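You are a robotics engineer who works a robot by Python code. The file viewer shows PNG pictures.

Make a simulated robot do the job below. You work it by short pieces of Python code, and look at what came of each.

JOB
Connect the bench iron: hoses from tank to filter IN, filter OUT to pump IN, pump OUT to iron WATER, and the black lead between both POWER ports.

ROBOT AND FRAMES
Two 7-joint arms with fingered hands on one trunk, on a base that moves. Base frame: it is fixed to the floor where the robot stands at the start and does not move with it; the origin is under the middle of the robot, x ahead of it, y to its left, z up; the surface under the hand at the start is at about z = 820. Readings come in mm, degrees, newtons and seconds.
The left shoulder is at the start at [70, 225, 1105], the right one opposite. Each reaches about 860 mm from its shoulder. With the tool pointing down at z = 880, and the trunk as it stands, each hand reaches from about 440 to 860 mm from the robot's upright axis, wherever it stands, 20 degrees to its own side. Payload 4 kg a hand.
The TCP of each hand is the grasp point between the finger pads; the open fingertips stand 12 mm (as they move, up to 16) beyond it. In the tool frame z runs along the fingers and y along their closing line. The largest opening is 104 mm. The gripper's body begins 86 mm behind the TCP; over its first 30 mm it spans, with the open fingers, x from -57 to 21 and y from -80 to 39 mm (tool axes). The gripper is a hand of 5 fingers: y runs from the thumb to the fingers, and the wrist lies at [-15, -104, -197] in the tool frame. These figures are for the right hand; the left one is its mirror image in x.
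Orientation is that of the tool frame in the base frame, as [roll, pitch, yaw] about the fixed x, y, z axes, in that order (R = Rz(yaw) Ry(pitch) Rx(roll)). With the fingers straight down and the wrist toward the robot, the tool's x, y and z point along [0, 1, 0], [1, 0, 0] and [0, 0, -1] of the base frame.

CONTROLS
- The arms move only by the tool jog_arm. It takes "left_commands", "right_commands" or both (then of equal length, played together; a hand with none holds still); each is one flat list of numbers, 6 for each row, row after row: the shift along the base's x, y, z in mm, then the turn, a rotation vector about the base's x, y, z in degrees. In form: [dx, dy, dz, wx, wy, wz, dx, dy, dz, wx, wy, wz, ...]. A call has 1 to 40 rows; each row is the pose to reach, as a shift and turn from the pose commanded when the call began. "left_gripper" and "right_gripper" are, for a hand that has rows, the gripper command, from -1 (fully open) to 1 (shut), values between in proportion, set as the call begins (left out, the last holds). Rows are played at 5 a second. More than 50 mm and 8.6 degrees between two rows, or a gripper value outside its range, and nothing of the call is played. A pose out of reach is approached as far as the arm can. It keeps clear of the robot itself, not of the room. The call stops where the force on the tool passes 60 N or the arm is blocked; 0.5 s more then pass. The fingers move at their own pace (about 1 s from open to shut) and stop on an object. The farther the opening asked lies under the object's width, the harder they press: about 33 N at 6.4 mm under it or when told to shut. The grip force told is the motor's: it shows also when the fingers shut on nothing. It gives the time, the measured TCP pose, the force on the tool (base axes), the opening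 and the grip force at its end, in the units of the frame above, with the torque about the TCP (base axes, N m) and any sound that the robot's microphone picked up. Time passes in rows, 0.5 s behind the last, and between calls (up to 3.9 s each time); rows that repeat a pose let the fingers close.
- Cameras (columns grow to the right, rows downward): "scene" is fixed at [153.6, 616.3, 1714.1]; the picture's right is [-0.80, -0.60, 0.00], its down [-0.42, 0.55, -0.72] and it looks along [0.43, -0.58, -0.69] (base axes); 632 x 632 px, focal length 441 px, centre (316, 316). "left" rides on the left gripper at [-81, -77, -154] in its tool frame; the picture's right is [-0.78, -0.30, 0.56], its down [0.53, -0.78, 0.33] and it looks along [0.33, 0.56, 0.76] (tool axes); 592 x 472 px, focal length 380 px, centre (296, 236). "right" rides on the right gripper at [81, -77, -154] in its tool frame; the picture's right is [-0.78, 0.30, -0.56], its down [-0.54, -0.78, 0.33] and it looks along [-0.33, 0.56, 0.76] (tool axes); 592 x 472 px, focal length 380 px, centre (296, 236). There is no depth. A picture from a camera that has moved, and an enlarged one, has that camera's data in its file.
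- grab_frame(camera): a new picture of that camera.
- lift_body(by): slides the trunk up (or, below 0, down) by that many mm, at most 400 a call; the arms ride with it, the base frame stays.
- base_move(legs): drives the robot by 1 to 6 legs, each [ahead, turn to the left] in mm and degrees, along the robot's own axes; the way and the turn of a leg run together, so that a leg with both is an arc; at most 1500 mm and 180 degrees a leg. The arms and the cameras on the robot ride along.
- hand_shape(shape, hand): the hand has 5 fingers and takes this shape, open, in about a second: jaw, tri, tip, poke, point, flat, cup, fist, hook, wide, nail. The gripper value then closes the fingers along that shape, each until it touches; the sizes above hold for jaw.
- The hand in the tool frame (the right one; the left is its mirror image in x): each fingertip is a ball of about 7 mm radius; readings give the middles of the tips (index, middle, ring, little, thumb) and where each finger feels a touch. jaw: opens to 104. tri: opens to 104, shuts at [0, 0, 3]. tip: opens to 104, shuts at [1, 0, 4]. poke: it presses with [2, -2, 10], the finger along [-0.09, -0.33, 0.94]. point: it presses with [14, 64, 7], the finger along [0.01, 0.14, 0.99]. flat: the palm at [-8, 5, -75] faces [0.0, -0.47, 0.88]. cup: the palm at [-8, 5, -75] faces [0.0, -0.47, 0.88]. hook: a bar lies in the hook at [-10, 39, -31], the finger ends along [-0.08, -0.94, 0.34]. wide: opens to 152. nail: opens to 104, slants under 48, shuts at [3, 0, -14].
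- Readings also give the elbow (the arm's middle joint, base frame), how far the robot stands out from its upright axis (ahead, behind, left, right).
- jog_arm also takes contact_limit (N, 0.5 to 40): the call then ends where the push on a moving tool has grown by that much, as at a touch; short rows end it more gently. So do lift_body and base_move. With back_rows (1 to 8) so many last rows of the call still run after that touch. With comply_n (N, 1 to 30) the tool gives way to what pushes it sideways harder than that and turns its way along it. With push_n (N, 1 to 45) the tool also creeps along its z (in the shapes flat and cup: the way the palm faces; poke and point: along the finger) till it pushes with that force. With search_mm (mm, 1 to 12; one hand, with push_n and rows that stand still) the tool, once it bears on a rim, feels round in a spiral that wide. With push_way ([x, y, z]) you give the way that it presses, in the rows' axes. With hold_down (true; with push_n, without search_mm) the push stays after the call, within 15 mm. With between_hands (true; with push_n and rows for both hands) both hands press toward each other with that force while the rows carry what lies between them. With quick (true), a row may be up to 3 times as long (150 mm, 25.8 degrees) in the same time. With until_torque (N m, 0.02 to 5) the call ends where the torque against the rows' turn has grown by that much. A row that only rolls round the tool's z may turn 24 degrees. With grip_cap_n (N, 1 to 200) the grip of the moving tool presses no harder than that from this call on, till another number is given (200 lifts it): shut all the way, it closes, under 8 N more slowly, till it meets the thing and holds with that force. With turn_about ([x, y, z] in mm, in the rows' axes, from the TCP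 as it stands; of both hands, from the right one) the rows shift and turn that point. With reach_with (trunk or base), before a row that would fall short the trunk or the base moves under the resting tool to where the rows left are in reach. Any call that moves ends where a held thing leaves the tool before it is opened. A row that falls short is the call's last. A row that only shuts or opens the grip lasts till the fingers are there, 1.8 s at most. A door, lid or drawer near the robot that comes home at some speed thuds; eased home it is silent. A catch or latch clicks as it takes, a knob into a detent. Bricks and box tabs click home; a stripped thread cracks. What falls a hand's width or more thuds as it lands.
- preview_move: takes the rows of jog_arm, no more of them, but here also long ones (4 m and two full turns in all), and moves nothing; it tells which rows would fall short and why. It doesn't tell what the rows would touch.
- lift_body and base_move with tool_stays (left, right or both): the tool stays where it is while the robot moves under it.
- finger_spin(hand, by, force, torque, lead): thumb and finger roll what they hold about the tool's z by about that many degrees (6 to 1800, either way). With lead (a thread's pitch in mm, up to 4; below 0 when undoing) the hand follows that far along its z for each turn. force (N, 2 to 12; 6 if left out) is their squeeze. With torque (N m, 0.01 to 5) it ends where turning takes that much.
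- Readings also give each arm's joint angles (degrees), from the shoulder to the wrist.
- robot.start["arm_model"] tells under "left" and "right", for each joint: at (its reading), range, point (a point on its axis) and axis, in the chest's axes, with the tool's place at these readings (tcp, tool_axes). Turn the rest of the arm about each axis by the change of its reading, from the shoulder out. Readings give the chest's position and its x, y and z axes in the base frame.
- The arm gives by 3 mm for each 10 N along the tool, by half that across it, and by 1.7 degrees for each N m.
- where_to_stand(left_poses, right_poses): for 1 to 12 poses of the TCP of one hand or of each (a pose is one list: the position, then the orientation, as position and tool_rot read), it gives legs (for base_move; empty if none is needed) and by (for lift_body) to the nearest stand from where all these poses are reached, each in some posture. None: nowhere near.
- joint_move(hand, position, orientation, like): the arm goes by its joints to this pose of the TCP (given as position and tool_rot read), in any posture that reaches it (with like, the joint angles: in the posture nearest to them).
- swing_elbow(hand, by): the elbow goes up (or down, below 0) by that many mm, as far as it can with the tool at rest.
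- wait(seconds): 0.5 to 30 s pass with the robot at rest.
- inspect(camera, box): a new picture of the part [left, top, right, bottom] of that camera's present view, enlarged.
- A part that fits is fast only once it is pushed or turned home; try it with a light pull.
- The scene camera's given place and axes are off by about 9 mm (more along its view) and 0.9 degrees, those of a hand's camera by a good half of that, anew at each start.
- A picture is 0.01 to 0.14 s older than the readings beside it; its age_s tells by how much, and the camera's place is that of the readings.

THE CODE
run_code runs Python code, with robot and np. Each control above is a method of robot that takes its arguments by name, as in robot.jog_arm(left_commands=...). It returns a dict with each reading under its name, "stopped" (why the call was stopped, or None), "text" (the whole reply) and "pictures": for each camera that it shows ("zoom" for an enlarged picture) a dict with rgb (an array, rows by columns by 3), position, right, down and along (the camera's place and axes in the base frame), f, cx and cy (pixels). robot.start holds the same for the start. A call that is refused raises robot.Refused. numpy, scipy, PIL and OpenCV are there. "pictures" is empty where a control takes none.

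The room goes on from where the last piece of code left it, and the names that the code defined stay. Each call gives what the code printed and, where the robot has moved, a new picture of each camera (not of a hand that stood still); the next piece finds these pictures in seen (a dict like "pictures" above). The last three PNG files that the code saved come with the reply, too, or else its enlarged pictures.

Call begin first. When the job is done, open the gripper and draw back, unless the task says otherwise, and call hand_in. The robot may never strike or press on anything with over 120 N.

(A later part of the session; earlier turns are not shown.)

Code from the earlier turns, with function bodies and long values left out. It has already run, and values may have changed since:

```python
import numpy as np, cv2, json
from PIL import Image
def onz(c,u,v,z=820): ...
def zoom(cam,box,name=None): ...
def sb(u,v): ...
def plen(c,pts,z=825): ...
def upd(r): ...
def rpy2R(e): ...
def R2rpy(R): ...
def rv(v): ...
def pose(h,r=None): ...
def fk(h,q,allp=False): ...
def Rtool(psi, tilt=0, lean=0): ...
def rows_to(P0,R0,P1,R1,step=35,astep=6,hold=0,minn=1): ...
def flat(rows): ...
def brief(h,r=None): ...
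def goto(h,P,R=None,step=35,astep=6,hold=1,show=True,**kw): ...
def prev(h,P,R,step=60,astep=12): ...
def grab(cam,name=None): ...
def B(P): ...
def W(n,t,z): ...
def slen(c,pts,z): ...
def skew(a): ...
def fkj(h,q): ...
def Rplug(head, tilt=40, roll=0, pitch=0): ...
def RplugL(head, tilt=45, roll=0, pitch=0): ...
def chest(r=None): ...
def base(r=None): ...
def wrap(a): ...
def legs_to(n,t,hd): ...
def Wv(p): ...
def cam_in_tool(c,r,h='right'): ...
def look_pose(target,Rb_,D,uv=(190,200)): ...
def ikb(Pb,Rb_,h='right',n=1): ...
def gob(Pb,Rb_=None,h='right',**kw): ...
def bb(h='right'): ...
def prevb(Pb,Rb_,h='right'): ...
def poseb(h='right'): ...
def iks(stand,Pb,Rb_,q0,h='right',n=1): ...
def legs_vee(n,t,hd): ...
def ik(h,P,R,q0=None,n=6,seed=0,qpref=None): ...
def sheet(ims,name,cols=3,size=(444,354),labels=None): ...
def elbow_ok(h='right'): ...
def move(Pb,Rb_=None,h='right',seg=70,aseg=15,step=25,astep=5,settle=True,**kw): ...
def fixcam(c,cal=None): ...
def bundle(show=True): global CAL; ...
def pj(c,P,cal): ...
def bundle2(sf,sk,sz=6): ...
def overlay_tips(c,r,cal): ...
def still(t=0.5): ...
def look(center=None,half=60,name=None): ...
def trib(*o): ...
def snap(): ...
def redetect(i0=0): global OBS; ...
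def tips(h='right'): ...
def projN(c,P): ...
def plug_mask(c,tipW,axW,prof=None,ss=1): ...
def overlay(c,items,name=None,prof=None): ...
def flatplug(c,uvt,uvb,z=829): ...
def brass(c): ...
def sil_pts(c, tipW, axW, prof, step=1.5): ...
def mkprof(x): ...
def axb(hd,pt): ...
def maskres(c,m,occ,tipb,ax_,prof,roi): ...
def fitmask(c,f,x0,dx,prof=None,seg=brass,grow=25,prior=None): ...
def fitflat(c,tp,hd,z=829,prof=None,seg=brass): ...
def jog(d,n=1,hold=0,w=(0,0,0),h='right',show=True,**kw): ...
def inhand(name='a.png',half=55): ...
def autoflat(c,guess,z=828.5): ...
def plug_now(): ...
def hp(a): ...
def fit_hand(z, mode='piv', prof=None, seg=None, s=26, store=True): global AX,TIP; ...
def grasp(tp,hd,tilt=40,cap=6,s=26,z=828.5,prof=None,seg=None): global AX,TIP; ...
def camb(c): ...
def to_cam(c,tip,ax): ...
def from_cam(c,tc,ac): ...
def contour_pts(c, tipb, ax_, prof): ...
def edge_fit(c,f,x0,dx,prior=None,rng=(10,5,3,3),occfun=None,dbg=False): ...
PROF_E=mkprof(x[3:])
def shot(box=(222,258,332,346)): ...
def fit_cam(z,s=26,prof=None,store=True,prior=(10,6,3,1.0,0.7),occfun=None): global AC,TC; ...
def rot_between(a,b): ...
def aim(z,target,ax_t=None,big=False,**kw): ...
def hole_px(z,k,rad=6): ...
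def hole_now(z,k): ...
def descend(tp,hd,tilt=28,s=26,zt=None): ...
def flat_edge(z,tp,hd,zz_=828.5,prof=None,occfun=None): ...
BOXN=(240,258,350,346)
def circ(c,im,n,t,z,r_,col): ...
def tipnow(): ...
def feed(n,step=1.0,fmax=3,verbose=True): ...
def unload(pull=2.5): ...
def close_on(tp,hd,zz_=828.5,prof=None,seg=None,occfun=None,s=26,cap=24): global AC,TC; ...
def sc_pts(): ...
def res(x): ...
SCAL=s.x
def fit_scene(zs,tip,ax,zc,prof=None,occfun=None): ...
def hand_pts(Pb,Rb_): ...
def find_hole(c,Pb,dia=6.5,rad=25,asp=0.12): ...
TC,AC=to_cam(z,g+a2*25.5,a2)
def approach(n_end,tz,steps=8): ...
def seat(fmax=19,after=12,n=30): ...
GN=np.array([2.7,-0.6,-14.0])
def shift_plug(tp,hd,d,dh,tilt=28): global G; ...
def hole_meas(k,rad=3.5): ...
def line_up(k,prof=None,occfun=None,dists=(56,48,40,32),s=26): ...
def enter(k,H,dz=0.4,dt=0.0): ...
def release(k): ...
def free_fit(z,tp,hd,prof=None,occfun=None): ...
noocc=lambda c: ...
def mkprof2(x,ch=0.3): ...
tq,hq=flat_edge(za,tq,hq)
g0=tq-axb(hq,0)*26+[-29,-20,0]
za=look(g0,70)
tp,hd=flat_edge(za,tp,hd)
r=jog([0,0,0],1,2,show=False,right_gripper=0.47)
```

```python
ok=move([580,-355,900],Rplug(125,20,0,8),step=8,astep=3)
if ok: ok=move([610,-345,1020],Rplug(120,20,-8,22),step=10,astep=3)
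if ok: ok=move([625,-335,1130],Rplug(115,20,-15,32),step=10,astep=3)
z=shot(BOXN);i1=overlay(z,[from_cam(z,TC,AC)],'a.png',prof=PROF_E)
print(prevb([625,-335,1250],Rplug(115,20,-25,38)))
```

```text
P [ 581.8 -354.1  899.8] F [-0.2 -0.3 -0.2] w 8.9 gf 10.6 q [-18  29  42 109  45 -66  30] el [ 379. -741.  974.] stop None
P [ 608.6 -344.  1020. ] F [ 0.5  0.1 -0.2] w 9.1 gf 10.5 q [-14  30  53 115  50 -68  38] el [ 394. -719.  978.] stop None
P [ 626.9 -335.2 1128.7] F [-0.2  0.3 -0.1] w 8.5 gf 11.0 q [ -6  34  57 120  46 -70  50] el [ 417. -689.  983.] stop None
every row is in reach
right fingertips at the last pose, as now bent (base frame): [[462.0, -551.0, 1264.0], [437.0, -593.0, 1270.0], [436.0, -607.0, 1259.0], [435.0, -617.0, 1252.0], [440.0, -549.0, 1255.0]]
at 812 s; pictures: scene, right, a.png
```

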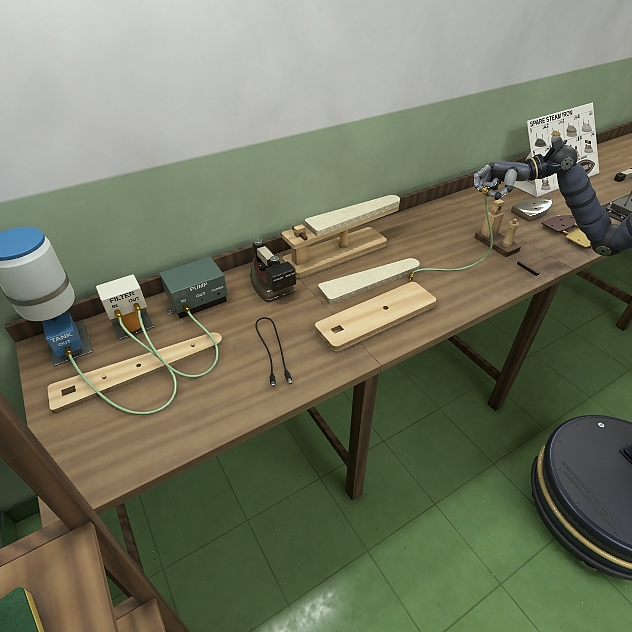

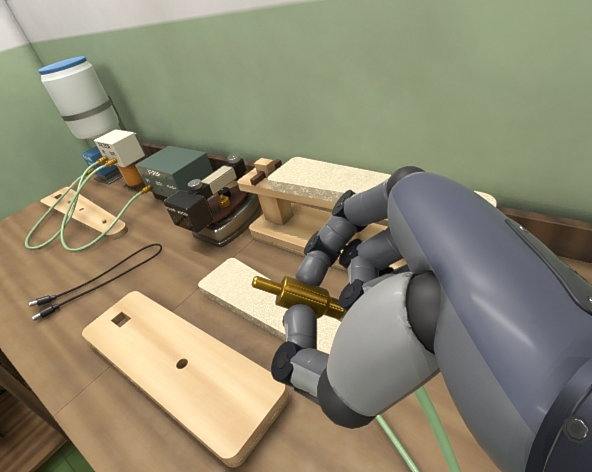

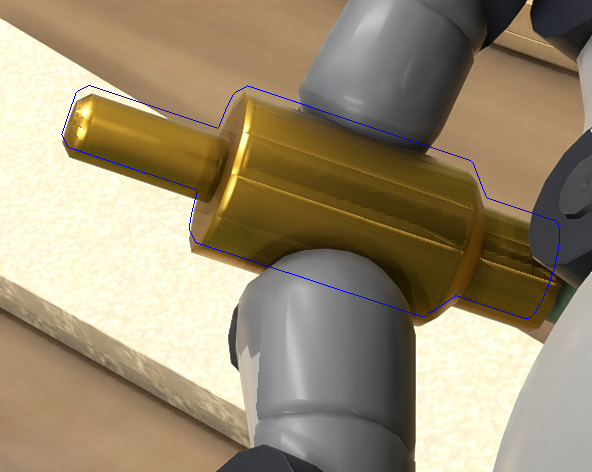

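```python
ok=move([640,-310,1250],Rplug(115,20,-20,38),step=10,astep=3)
if ok:
    r=upd(robot.lift_body(by=100,contact_limit=5));bb()
zs=zoom('scene',[370,110,570,310],'a.png')
```

```text
P [ 638.8 -309.1 1249.4] F [-0.1 -0.2  0.1] w 7.9 gf 10.6 q [  6  47  52 118  44 -76  62] el [ 478. -642. 1035.] stop None
P [ 640.3 -311.2 1348.6] F [ 0.4 -0.   0.4] w 7.8 gf 11.4 q [  6  47  52 118  44 -76  63] el [ 477. -646. 1140.] stop None
at 823 s; pictures: scene, right, left, a.png
```

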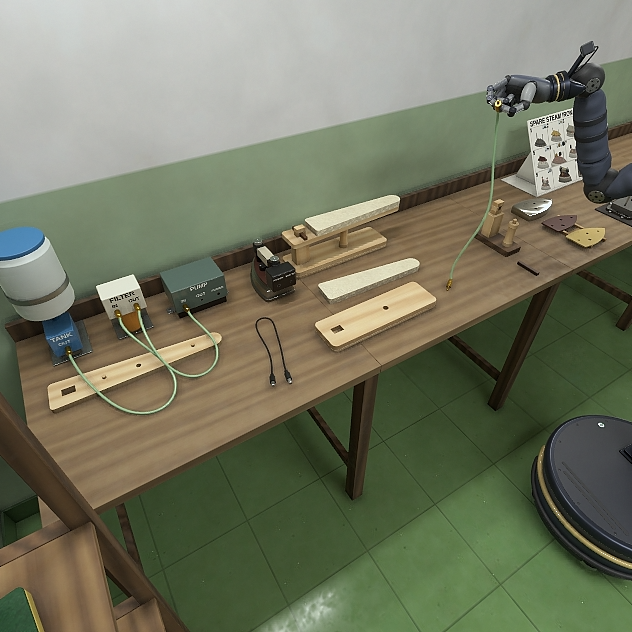

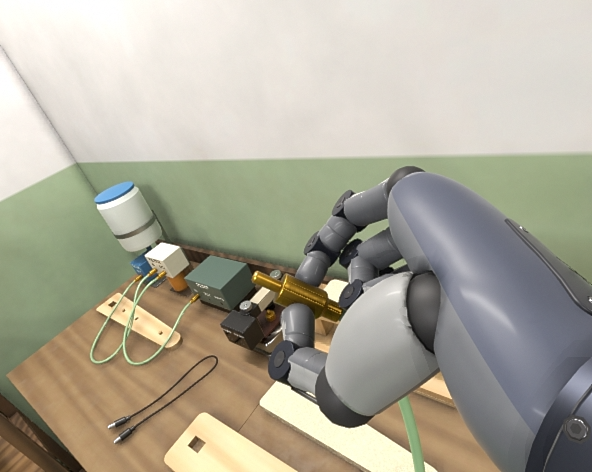

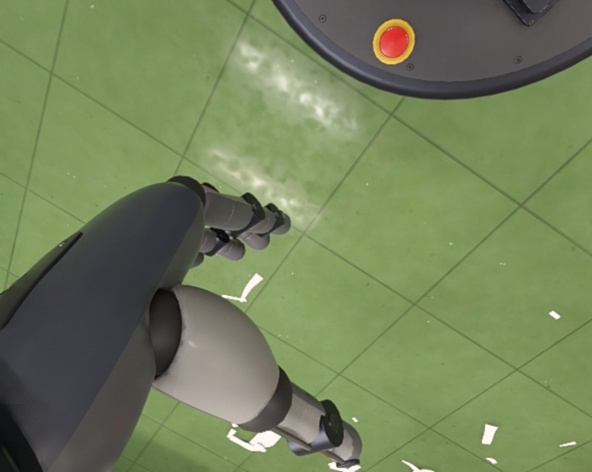

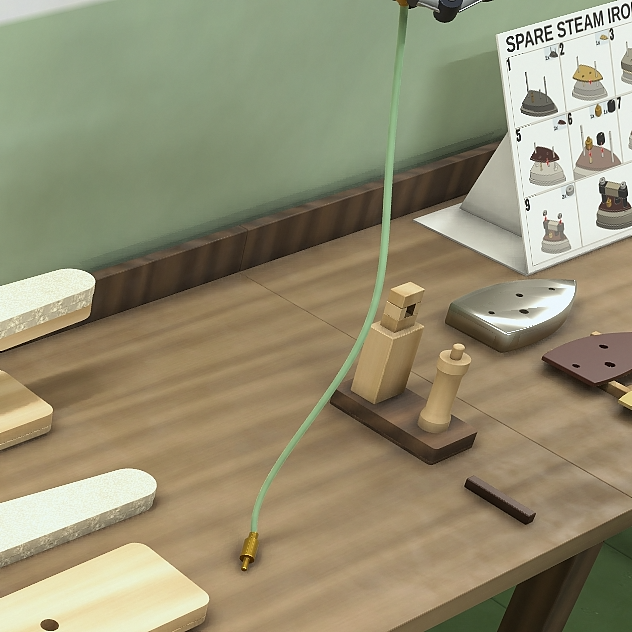

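```python
r=upd(robot.lift_body(by=90,contact_limit=5));bb()
r=still(4)
zs=zoom('scene',[370,60,600,290],'a.png')
print(r['trunk travel left (down, up)'],base())
```

```text
P [ 639.2 -309.9 1438.2] F [-0.4 -0.5 -0.7] w 7.8 gf 10.3 q [  6  47  52 118  44 -76  62] el [ 478. -644. 1226.] stop None
[-933.0, 7.0] [  -9.4 -672.3   80.8]
at 838 s; pictures: scene, right, left, a.png
```

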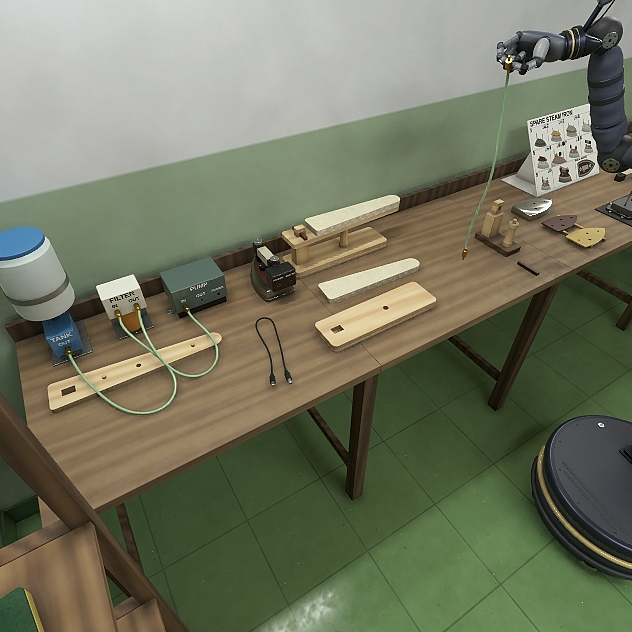

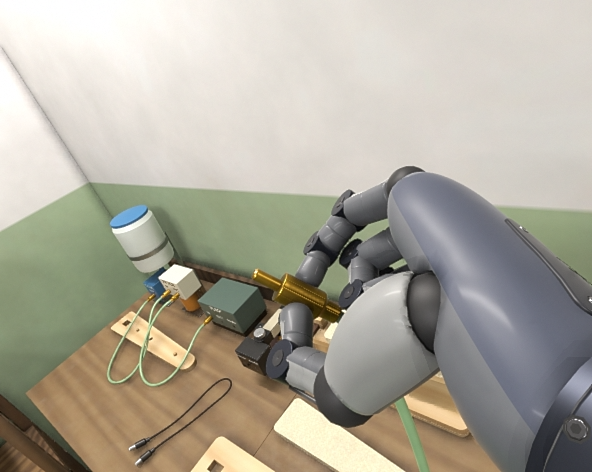

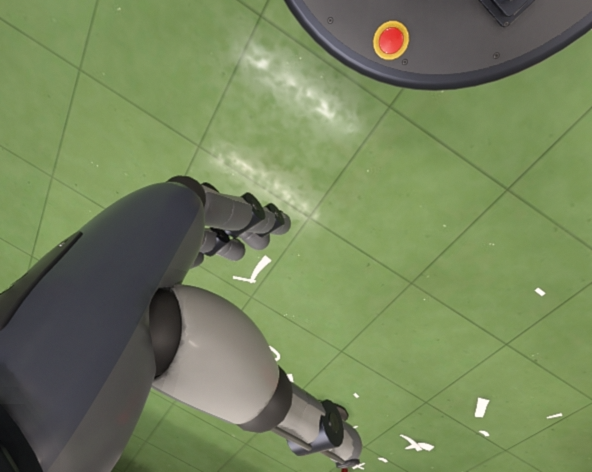

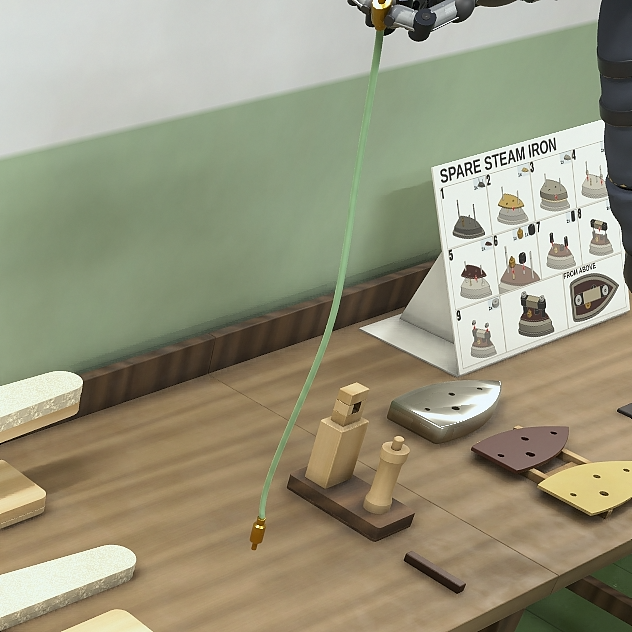

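```python
r=upd(robot.base_move(legs=[[0,3]],contact_limit=8));print(base())
ok=move(poseb()[0]+[-95,20,15],step=8)
r=upd(robot.base_move(legs=[[420,0]],contact_limit=8));print(r['stopped'],base());bb()
```

```text
[  -5.5 -674.7   84.5]
P [ 522.5 -255.3 1456.4] F [-0.2 -0.  -0.1] w 7.9 gf 10.5 q [ 11  49  40 132  35 -85  79] el [ 482. -601. 1237.] stop None
None [  33.  -265.5   84.2]
P [ 563.1  159.1 1456.6] F [ 0.8 -0.2 -0.7] w 7.9 gf 11.0 q [ 11  49  40 132  35 -85  79] el [ 525. -188. 1238.] stop None
at 856 s; pictures: scene, right, left
```

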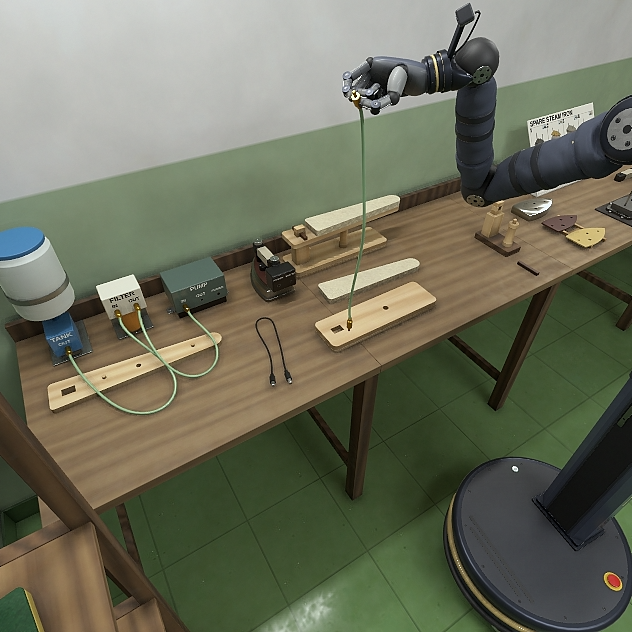

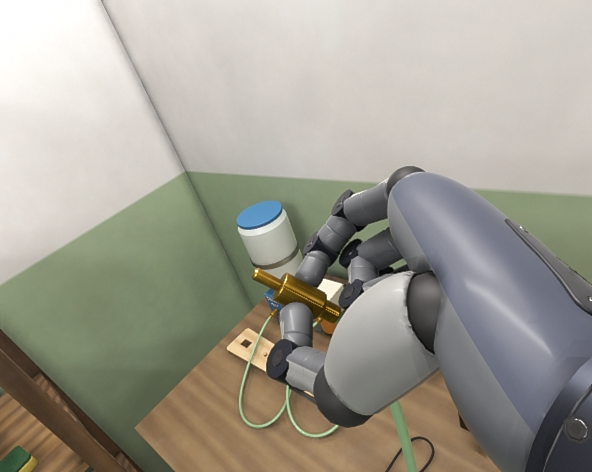

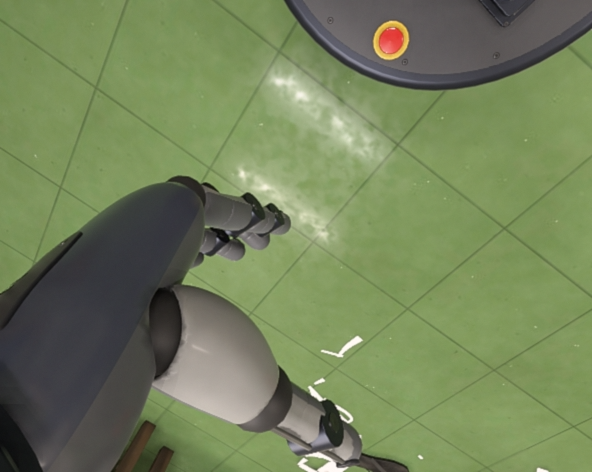

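```python
r=upd(robot.base_move(legs=[[300,0]],contact_limit=8));print(r['stopped'],base());bb()
ok=move([580,560,1456],step=8)
r=still(3)
r=upd(robot.lift_body(by=-85,contact_limit=5));bb()
zs=zoom('scene',[100,230,330,460],'a.png')
```

```text
None [60.1 32.8 84. ]
P [ 595.   458.5 1456.1] F [-0.9 -1.2 -0.5] w 7.9 gf 10.8 q [ 11  49  40 132  35 -85  79] el [ 554.  112. 1238.] stop None
P [ 579.6  561.4 1456.5] F [ 0.2  0.4 -0.9] w 7.9 gf 10.6 q [ 28  52  11 120  23 -79  88] el [ 565.  167. 1272.] stop None
P [ 580.   561.6 1371.6] F [ 0.7 -0.4  0.1] w 7.9 gf 11.6 q [ 28  53  11 120  23 -79  89] el [ 567.  170. 1185.] stop None
at 877 s; pictures: scene, right, left, a.png
```

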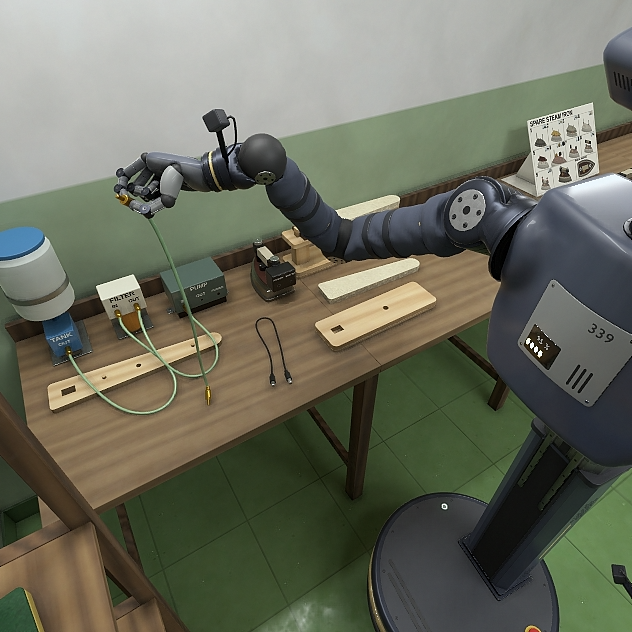

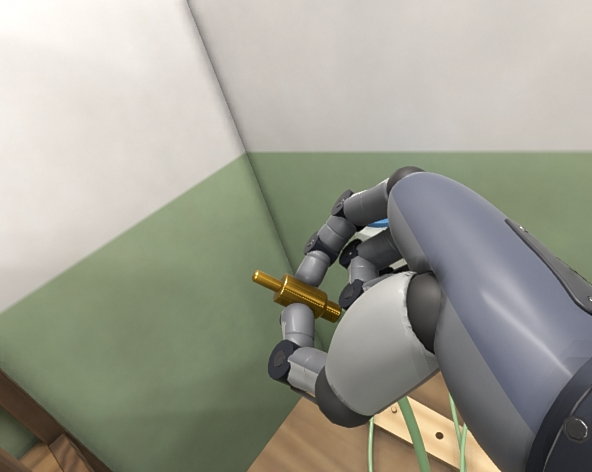

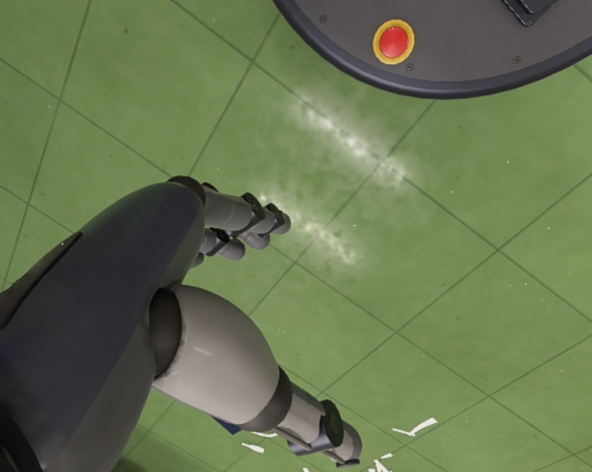

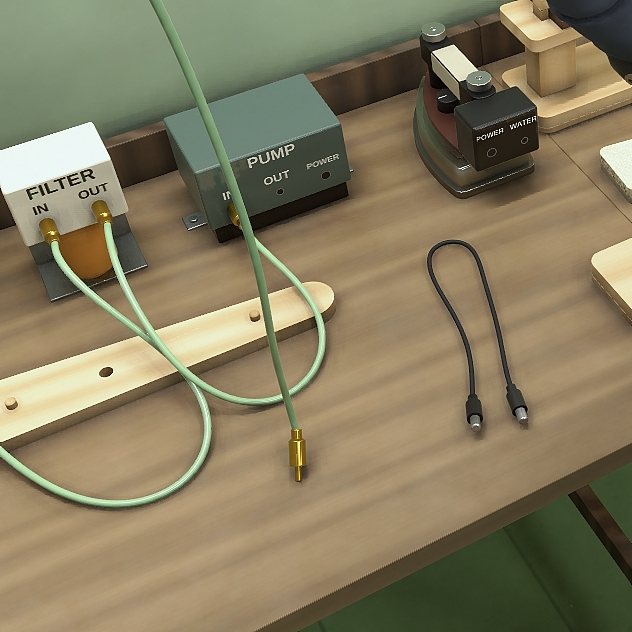

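```python
ok=move([590,450,1310],Rplug(105,20,-15,32),step=10,astep=3)
if ok: ok=move([620,330,1220],Rplug(85,20,-8,25),step=10,astep=3)
if ok: r=upd(robot.lift_body(by=-100,contact_limit=5));bb()
zs=zoom('scene',[130,230,360,460],'a.png')
```

```text
P [ 590.8  449.9 1308. ] F [ 0.3 -0.5 -0.3] w 7.9 gf 11.1 q [  5  48  33 137  20 -93  88] el [ 547.   92. 1144.] stop None
HALT at 2 of 3 elbow ok True err 16.8 2.0
P [ 607.5  383.7 1258.6] F [-0.5 -0.9 -0.6] w 7.9 gf 10.4 q [ -6  40  43 144  16 -98  87] el [ 513.   50. 1107.] stop None
at 884 s; pictures: scene, right, a.png
```

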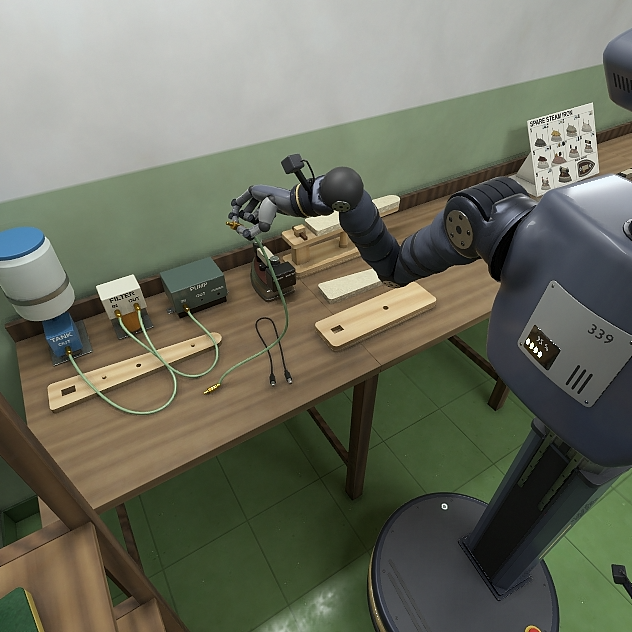

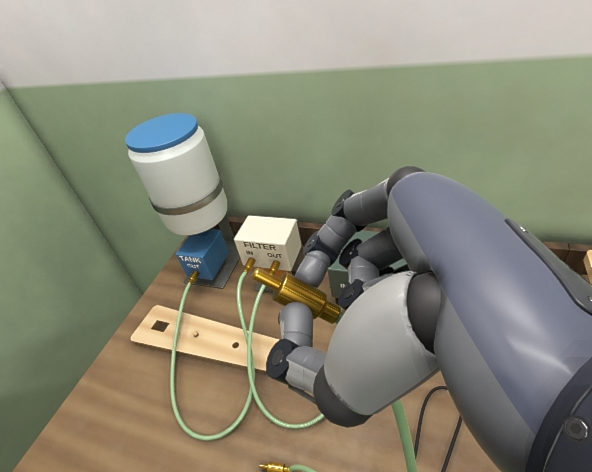

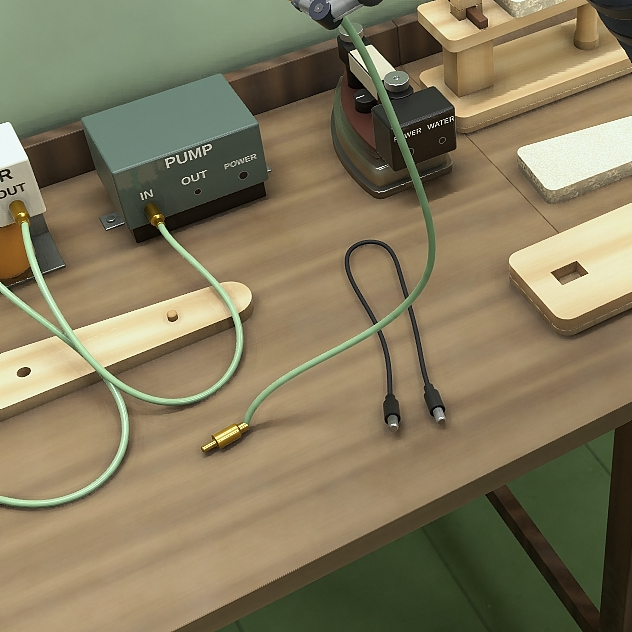

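```python
r=upd(robot.lift_body(by=-50,contact_limit=5));bb()
r=upd(robot.base_move(legs=[[-100,0]],contact_limit=8));print(r['stopped'],base());bb()
r=upd(robot.lift_body(by=-60,contact_limit=5));bb();print(chest()[0])
ok=move([660,260,1050],Rplug(65,20,-5,15),step=10,astep=3)
if ok: ok=move([710,240,940],Rplug(30,20,0,0),step=10,astep=3)
z=shot(BOXN);Image.fromarray(z['rgb']).save('b.png')
zs=zoom('scene',[130,230,360,460],'a.png')
```

```text
P [ 608.1  383.6 1209. ] F [ 0.3 -0.7  0.5] w 7.9 gf 11.2 q [ -7  40  42 144  16 -97  87] el [ 512.   49. 1058.] stop None
None [ 49.7 -60.2  84. ]
P [ 598.1  285.2 1209.4] F [-0.5 -0.3 -0.3] w 7.8 gf 10.7 q [ -7  40  42 144  16 -97  87] el [ 502.  -51. 1059.] stop None
P [ 597.6  286.2 1149.5] F [ 0.5  0.2 -0.5] w 7.8 gf 11.1 q [ -7  39  42 144  15 -97  87] el [ 501.  -50. 1002.] stop None
[  25.8  -74.4 1245. ]
P [ 657.5  259.1 1051.5] F [ 0.1 -0.5 -0.3] w 7.8 gf 10.7 q [  -5   40   29  130   -4 -110   98] el [497. -41. 996.] stop None
P [707.9 239.6 940.7] F [0.5 0.1 0. ] w 7.8 gf 10.8 q [  17   22   31   99  -36 -115   96] el [426.  76. 959.] stop None
at 903 s; pictures: scene, right, left, b.png, a.png
```

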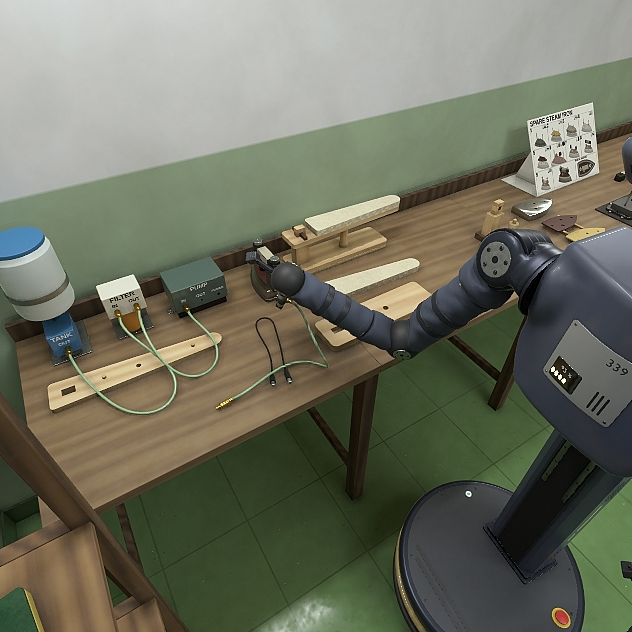

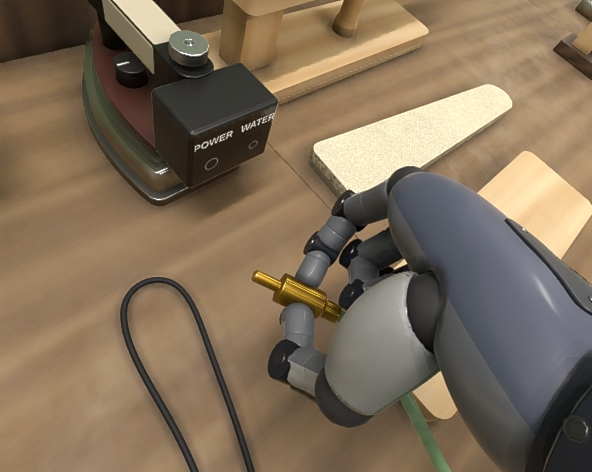

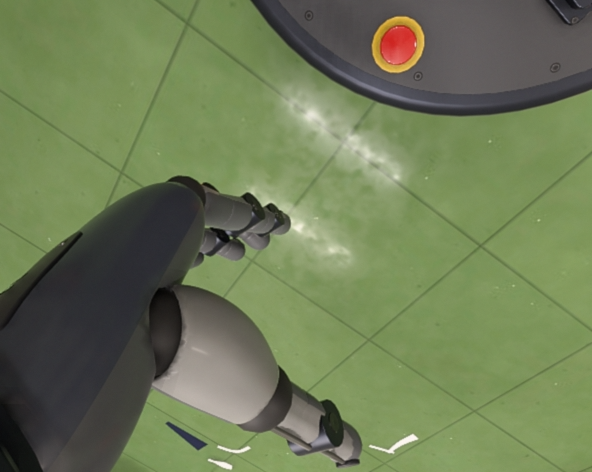

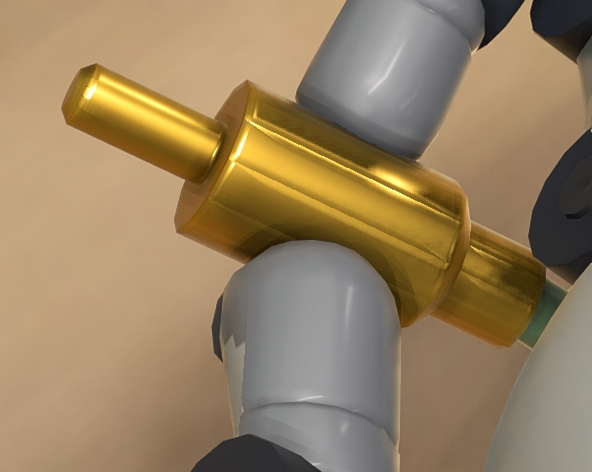

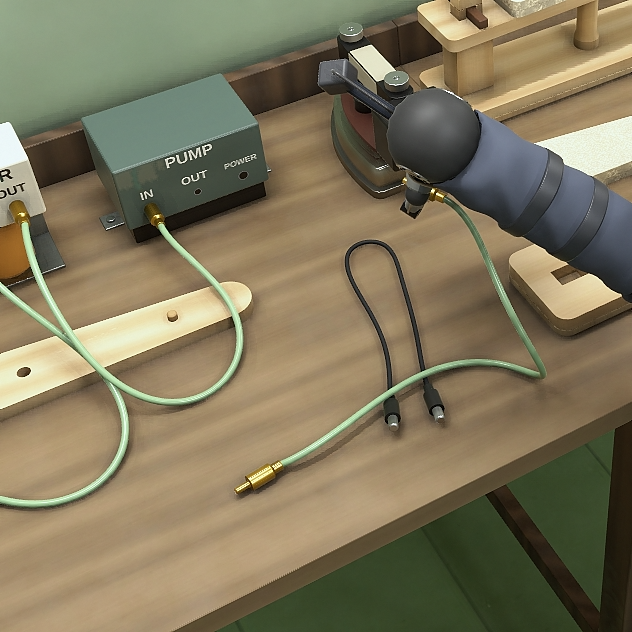

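```python
tip,ax=from_cam(z,TC,AC);g=tip-ax*26;a2=axb(hp(ax)[0]-8,14);TC,AC=to_cam(z,g+a2*26,a2)
i1=fit_cam(z,prior=(30,30,3,3,1));i1=fit_cam(z,prior=(30,30,3,3,1))
tip,ax=from_cam(z,TC,AC);hh,pp=hp(ax)
R_=Rplug(18,20,0,-min(pp,8));ok=move(np.array([772,226,850.])-R_@GN,R_,step=8,astep=3)
r=jog([0,0,-25],20,0,contact_limit=2);print(r.get('right_touch'),tips()[[0,4]])
z=shot(BOXN)
sheet([i1,z['rgb']],'a.png',cols=2,size=(592,472))
```

```text
tip [730.1 251.3 965.3] head/pitch [27.5 17.3] was [26.4 14. ] shift [ 1.  -0.5 -0.1] err 1.67 154
tip [727.9 251.1 967.3] head/pitch [30.4 23.2] was [27.5 17.2] shift [ 0.2 -1.2  0.2] err 1.67 169
P [770.5 224.3 835. ] F [ 0.2  0.3 -0.6] w 7.8 gf 10.9 q [ 30  21  46  66 -47 -98 102] el [431. 136. 988.] stop None
P [771.5 226.  813.6] F [-0.1 -0.3 -0.2] w 8.2 gf 13.3 q [ 29  21  47  62 -47 -95 105] el [429. 131. 986.] stop stopped in row 19 (right hand): the force on the tool changed by as much as was asked; the commanded pose now lies on the row's line, as far along as the tool got
[[3.8, 5.5, -13.2], None, None, None, [4.0, -8.7, -13.1]] [[774.6 215.9 827.8]
 [768.8 238.9 829.2]]
at 913 s; pictures: scene, right, a.png
```

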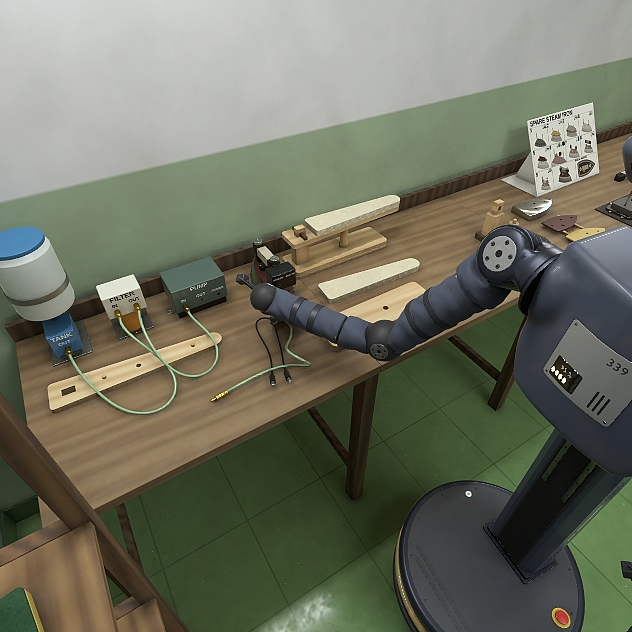

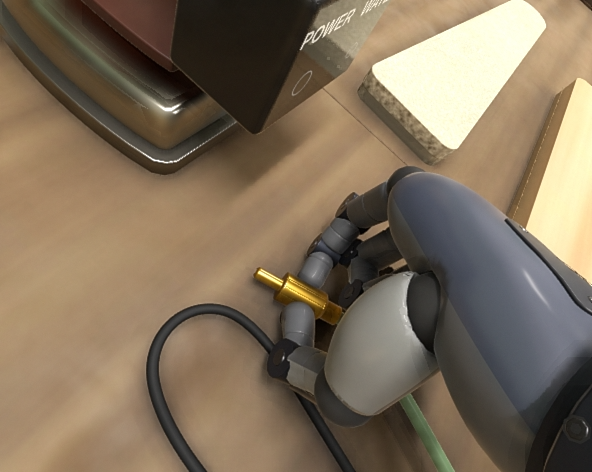

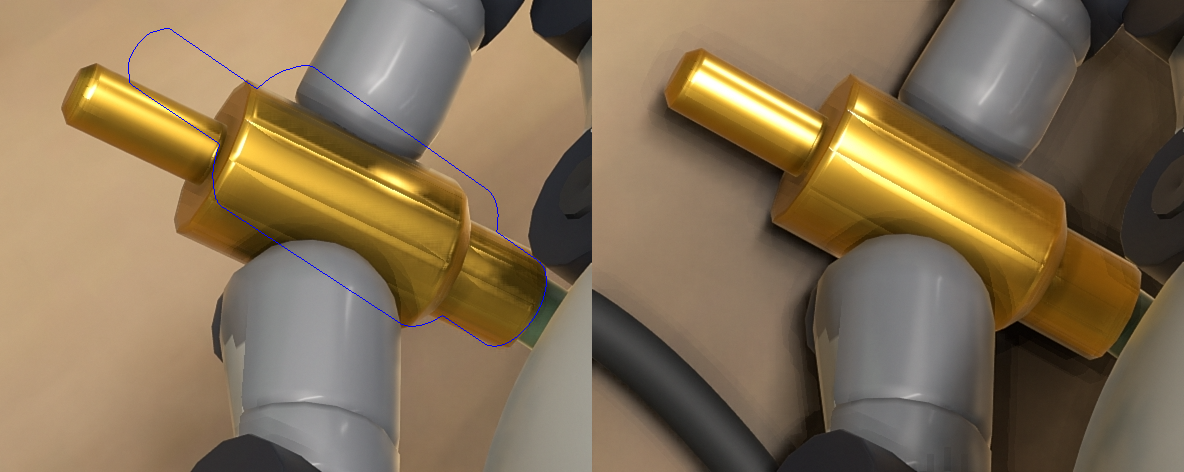

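```python
r=jog([0,0,0],1,5,right_gripper=0.45)
r=jog([-8,-2,42],7,1)
g0=np.array([772,228,829.])
za=look(g0,70)
tp,hd=autoflat(za,g0);tp,hd=flat_edge(za,tp,hd)
overlay(za,[(tp,axb(hd,0))],'a.png',prof=PROF_E);
```

```text
P [771.5 223.8 815.2] F [0.3 0.3 0.6] w 29.3 gf 0.0 q [ 29  21  47  62 -47 -95 105] el [429. 132. 986.] stop None
P [762.9 223.7 855.8] F [ 0.1 -0.4 -0.6] w 28.8 gf 0.1 q [  29   20   46   71  -48 -101  100] el [426. 136. 985.] stop None
fit tip [793.4 218.5] head -24.4 err 218
edge fit [793.3 218.6 -24.5] 0.42 329
at 917 s; pictures: scene, right, a.png
```

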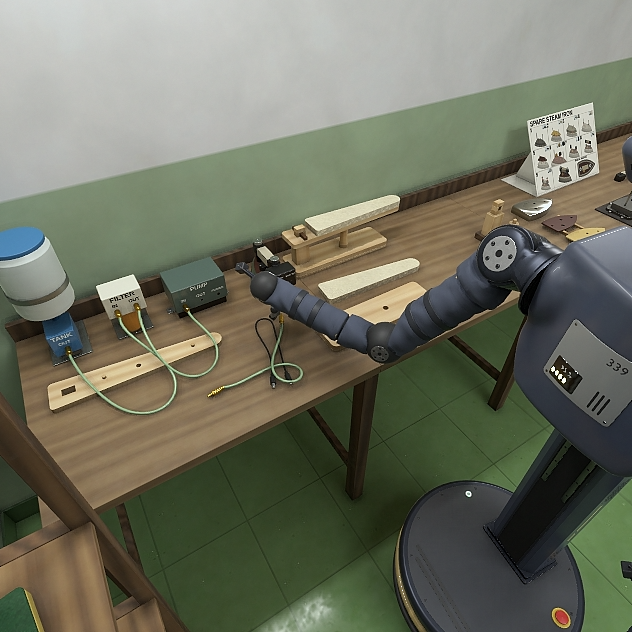

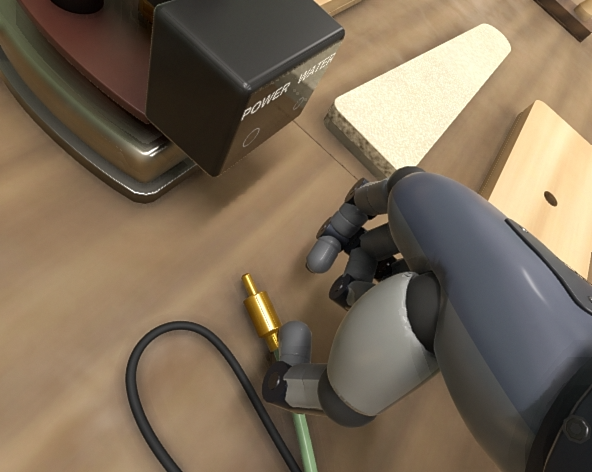

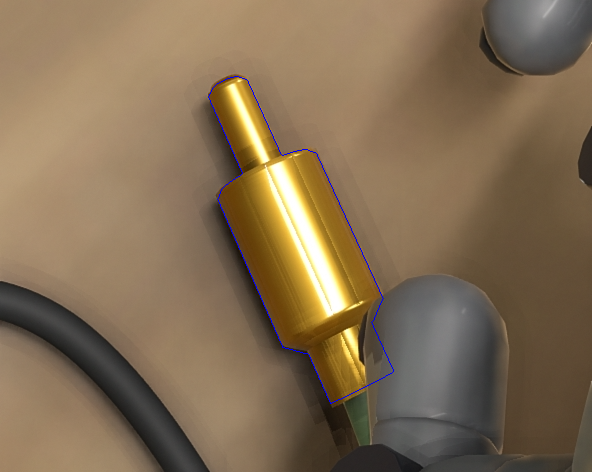

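```python
zs=zoom('scene',[200,300,320,420],'a.png')
Sx=fixcam(zs,SCAL)
```

```text
at 917 s; pictures: a.png
```

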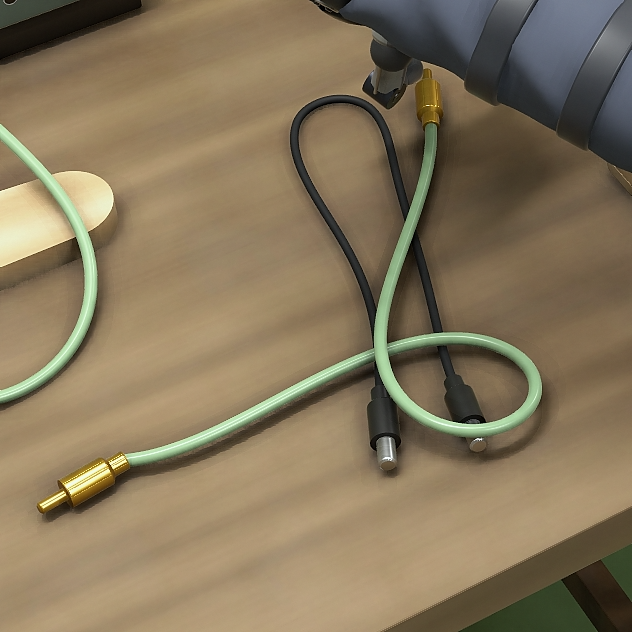

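```python
R_=Rplug(hd,20,0);print(ikb(tp-axb(hd,0)*26-R_@GN,R_))
for P_,h_ in [([700,330,900],15),([610,450,900],60),([545,560,830],95)]: print(ikb(P_,Rplug(h_,20,0)))
G=GN
r=jog([0,0,0],1,2,show=False,right_gripper=0.47)
ok=move([755,236,868],Rplug(hd,20,0))
if ok and descend(tp,hd,tilt=20): close_on(tp,hd)
```

```text
(np.float64(0.0), array([ 55.7,  34.1,  70. ,  14.8, -78.4, -96.8, 157.7]), 13, array([ 504.3,  186. , 1102. ]))
(np.float64(0.0), array([ 55.4,  -1.2,  66.3,  68.8, -89.8, -85.3, 107.4]), 22, array([ 322.2,  260.7, 1063.8]))
(np.float64(0.0), array([ 35.9,  -2. ,  30.5,  80.8, -54.2, -86.4,  83.5]), 21, array([302.2, 193.6, 987.3]))
(np.float64(0.0), array([ 33. ,   9.6,   7.2,  64.8, -25.4, -69.3,  78.5]), 33, array([359. , 173.4, 982.6]))
P [753.4 238.5 867.8] F [-0.2  0.1  0.2] w 27.9 gf 0.0 q [  49   26   52   41  -62 -110  146] el [ 463.  196. 1065.] stop None
P [762.  230.9 860.4] F [-0.1 -0.6  0.2] w 27.9 gf 0.1 q [  49   28   53   38  -62 -109  146] el [ 469.  195. 1066.] stop None
P [772.3 228.8 827. ] F [-0.2  0.6 -0.1] w 27.9 gf 0.0 q [  52   33   53   21  -60 -102  156] el [ 495.  187. 1090.] stop None
P [772.  227.6 815.7] F [1.  0.3 1.6] w 28.1 gf 0.1 q [ 53  35  53  16 -60 -99 158] el [ 508.  183. 1096.] stop stopped in row 12 (right hand): the force on the tool changed by as much as was asked; the commanded pose now lies on the row's line, as far along as the tool got
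touch None goal [771.4 227.9 815.9]
[[760.8 210.  829.2]
 [777.8 249.7 830.2]]
fit tip [794.5 217.8] head -24.7 err 550
edge fit [793.8 218.2 -24.6] 0.51 372
shift [-0.   0.1  0. ]
P [771.9 227.4 815.4] F [1.1 0.7 2.6] w 28.0 gf 0.0 q [ 53  35  53  15 -60 -99 158] el [ 506.  183. 1100.] stop None
None
P [771.6 227.5 815.3] F [0.3 1.2 3. ] w 7.8 gf 5.4 q [ 53  35  53  15 -60 -99 158] el [ 506.  183. 1100.] stop None
[[2.6, 5.9, -12.7], None, None, None, [2.6, -8.7, -14.0]]
fit tip [795.9 221.3] head -23.2 err 241
edge fit [795.9 221.1 -23.5] 0.95 411
P [772.2 227.7 821.6] F [-0.1  0.7  0.2] w 7.8 gf 5.4 q [  52   34   53   20  -60 -101  156] el [ 497.  180. 1092.] stop None
[[3.7, 6.2, -12.3], None, None, None, [2.4, -9.7, -14.4]]
P [772.1 228.2 823.3] F [-0.3  0.3 -0.3] w 6.8 gf 11.5 q [  52   33   53   21  -60 -101  155] el [ 498.  183. 1091.] stop None
P [773.  228.8 826.5] F [-0.1  0.1 -0.2] w 6.1 gf 24.0 q [  52   33   53   22  -60 -102  155] el [ 497.  185. 1090.] stop None
tip [795.7 220.6 837. ] head/pitch [-25.1  -2.4] was [-23.5  -0. ] shift [ 0.   0.  -0.6] err 0.52 415
at 937 s; pictures: scene, right, a.png
```

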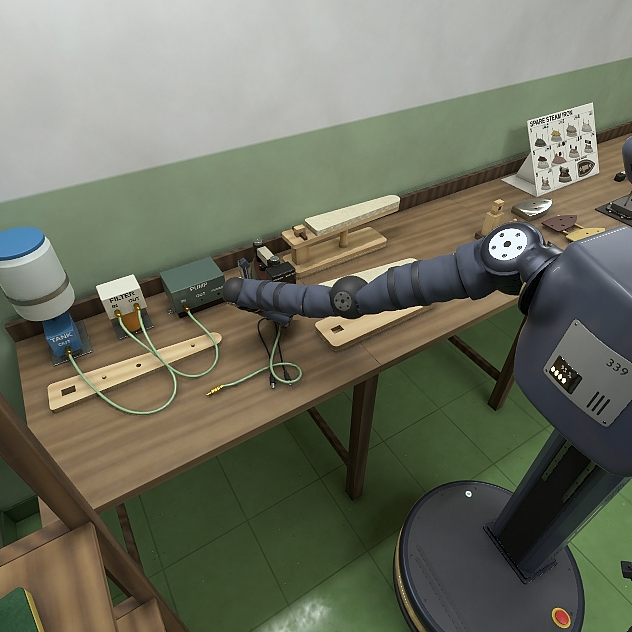

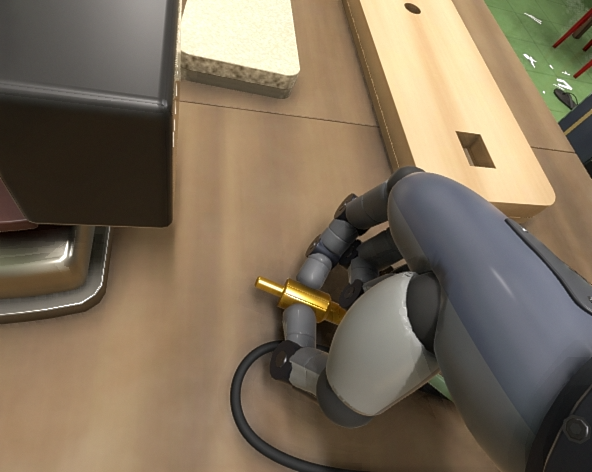

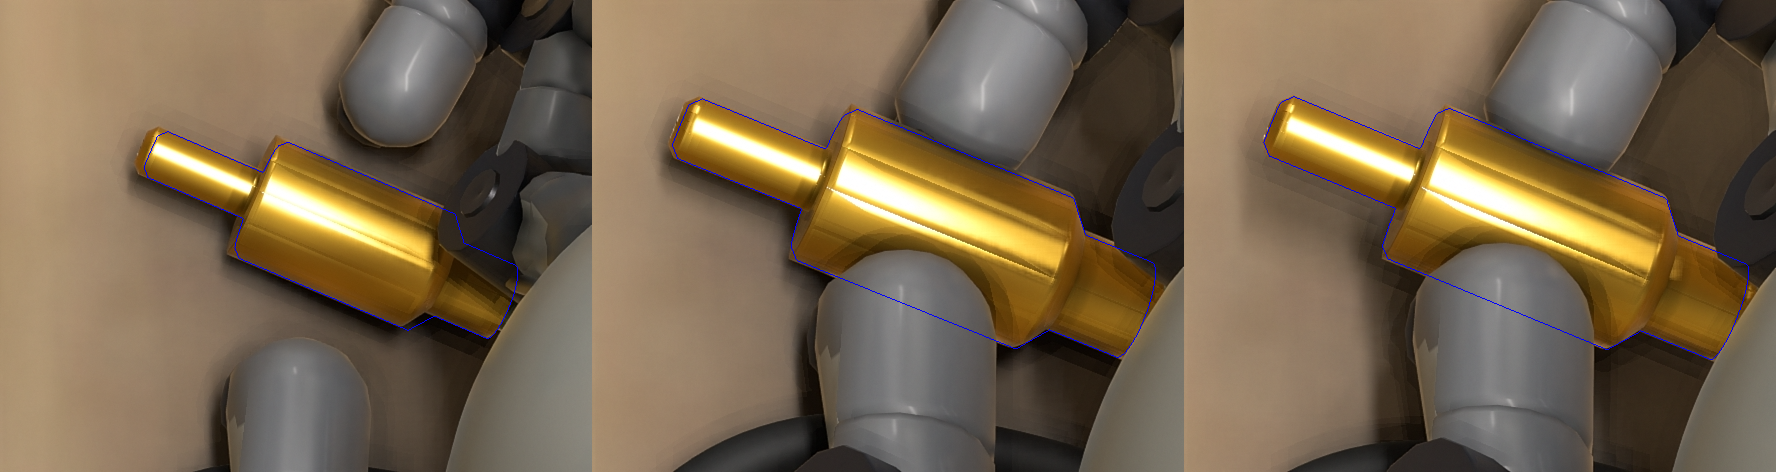

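```python
ok=move([760,240,885],step=8)
for P_,h_ in [([730,360,915],20),([650,465,915],60),([560,520,890],92)]:
    if ok: ok=move(P_,Rplug(h_,20,0),step=10,astep=3)
zs=zoom('scene',[160,300,330,470],'a.png')
```

```text
P [758.8 239.4 884.5] F [ 0.2  0.1 -0.5] w 6.1 gf 24.0 q [  51   26   52   42  -64 -112  143] el [ 464.  200. 1072.] stop None
P [731.1 361.3 913.7] F [ 0.1  0.4 -0. ] w 6.1 gf 24.0 q [ 48  12  42  60 -65 -97 110] el [ 390.  223. 1039.] stop None
P [649.4 464.9 916.1] F [ 0.2  0.6 -0.6] w 6.3 gf 24.1 q [ 39   6  28  74 -49 -87  84] el [ 348.  202. 1003.] stop None
P [559.1 519.1 888.7] F [ 0.2  0.1 -0.4] w 6.3 gf 24.1 q [ 29  12   8  82 -22 -82  75] el [373. 151. 973.] stop None
at 952 s; pictures: scene, right, a.png
```

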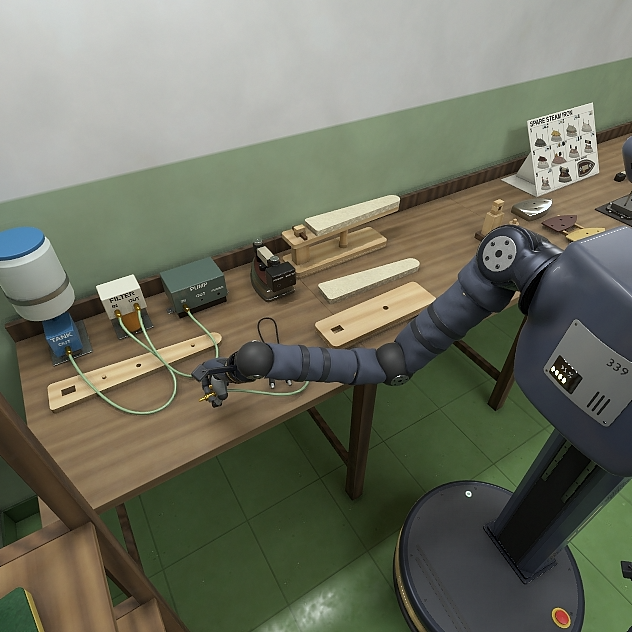

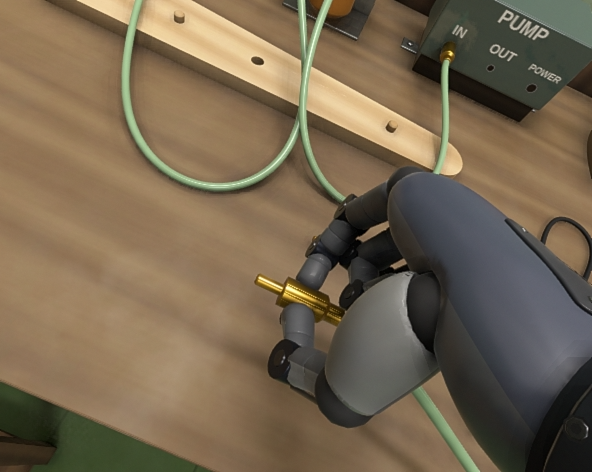

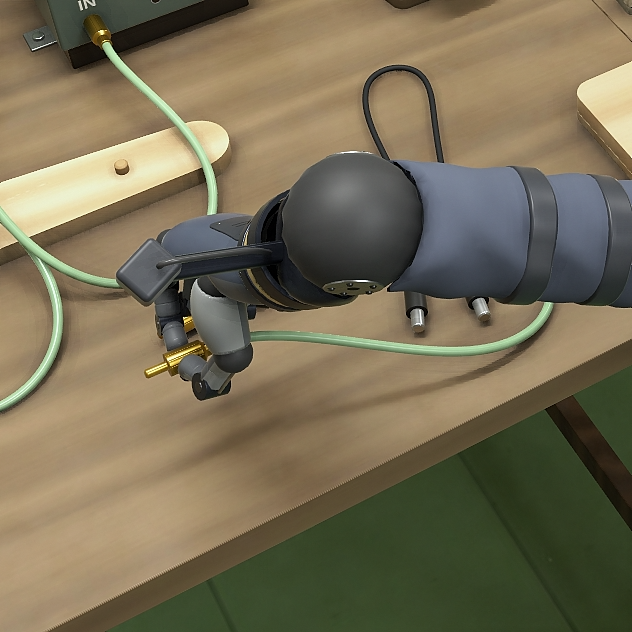

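```python
ok=move([548,535,835],Rplug(85,20,0),step=8,astep=3)
r=jog([0,0,-25],20,0,contact_limit=2)
r=jog([0,0,0],1,5,right_gripper=0.45,grip_cap_n=6)
r=jog([0,0,45],7,1)
ok=move([625,455,882],Rplug(90,20,0))
g0=np.array([630,495,829.])
c=look();za=look(g0,80)
tp,hd=autoflat(za,g0);tp,hd=flat_edge(za,tp,hd)
overlay(za,[(tp,axb(hd,0))],'a.png',prof=PROF_E);
```

```text
P [550.6 534.5 836.4] F [-0.3  0.4 -0.6] w 6.3 gf 23.9 q [ 31  13   1  69 -25 -79  90] el [373. 163. 978.] stop None
P [548.9 536.5 815.8] F [ 1.1 -0.   0.7] w 5.9 gf 24.3 q [ 31  12   1  66 -26 -76  92] el [371. 161. 978.] stop stopped in row 18 (right hand): the force on the tool changed by as much as was asked; the commanded pose now lies on the row's line, as far along as the tool got
P [549.1 536.6 815.6] F [ 0.1 -0.2  0.2] w 28.5 gf 0.1 q [ 31  12   1  66 -26 -76  92] el [371. 161. 978.] stop None
P [549.5 535.  860.4] F [ 0.1 -0.7 -0.1] w 28.5 gf 0.1 q [ 32  12   2  72 -25 -82  88] el [372. 166. 981.] stop None
P [625.6 455.2 882.5] F [-0.2  0.   0.3] w 28.5 gf 0.1 q [ 20  22  12  88 -12 -82  75] el [423.  96. 967.] stop None
fit tip [643.5 515.8] head 97.7 err 30
edge fit [643.5 515.7  97.7] 0.47 286
at 966 s; pictures: scene, right, a.png
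```

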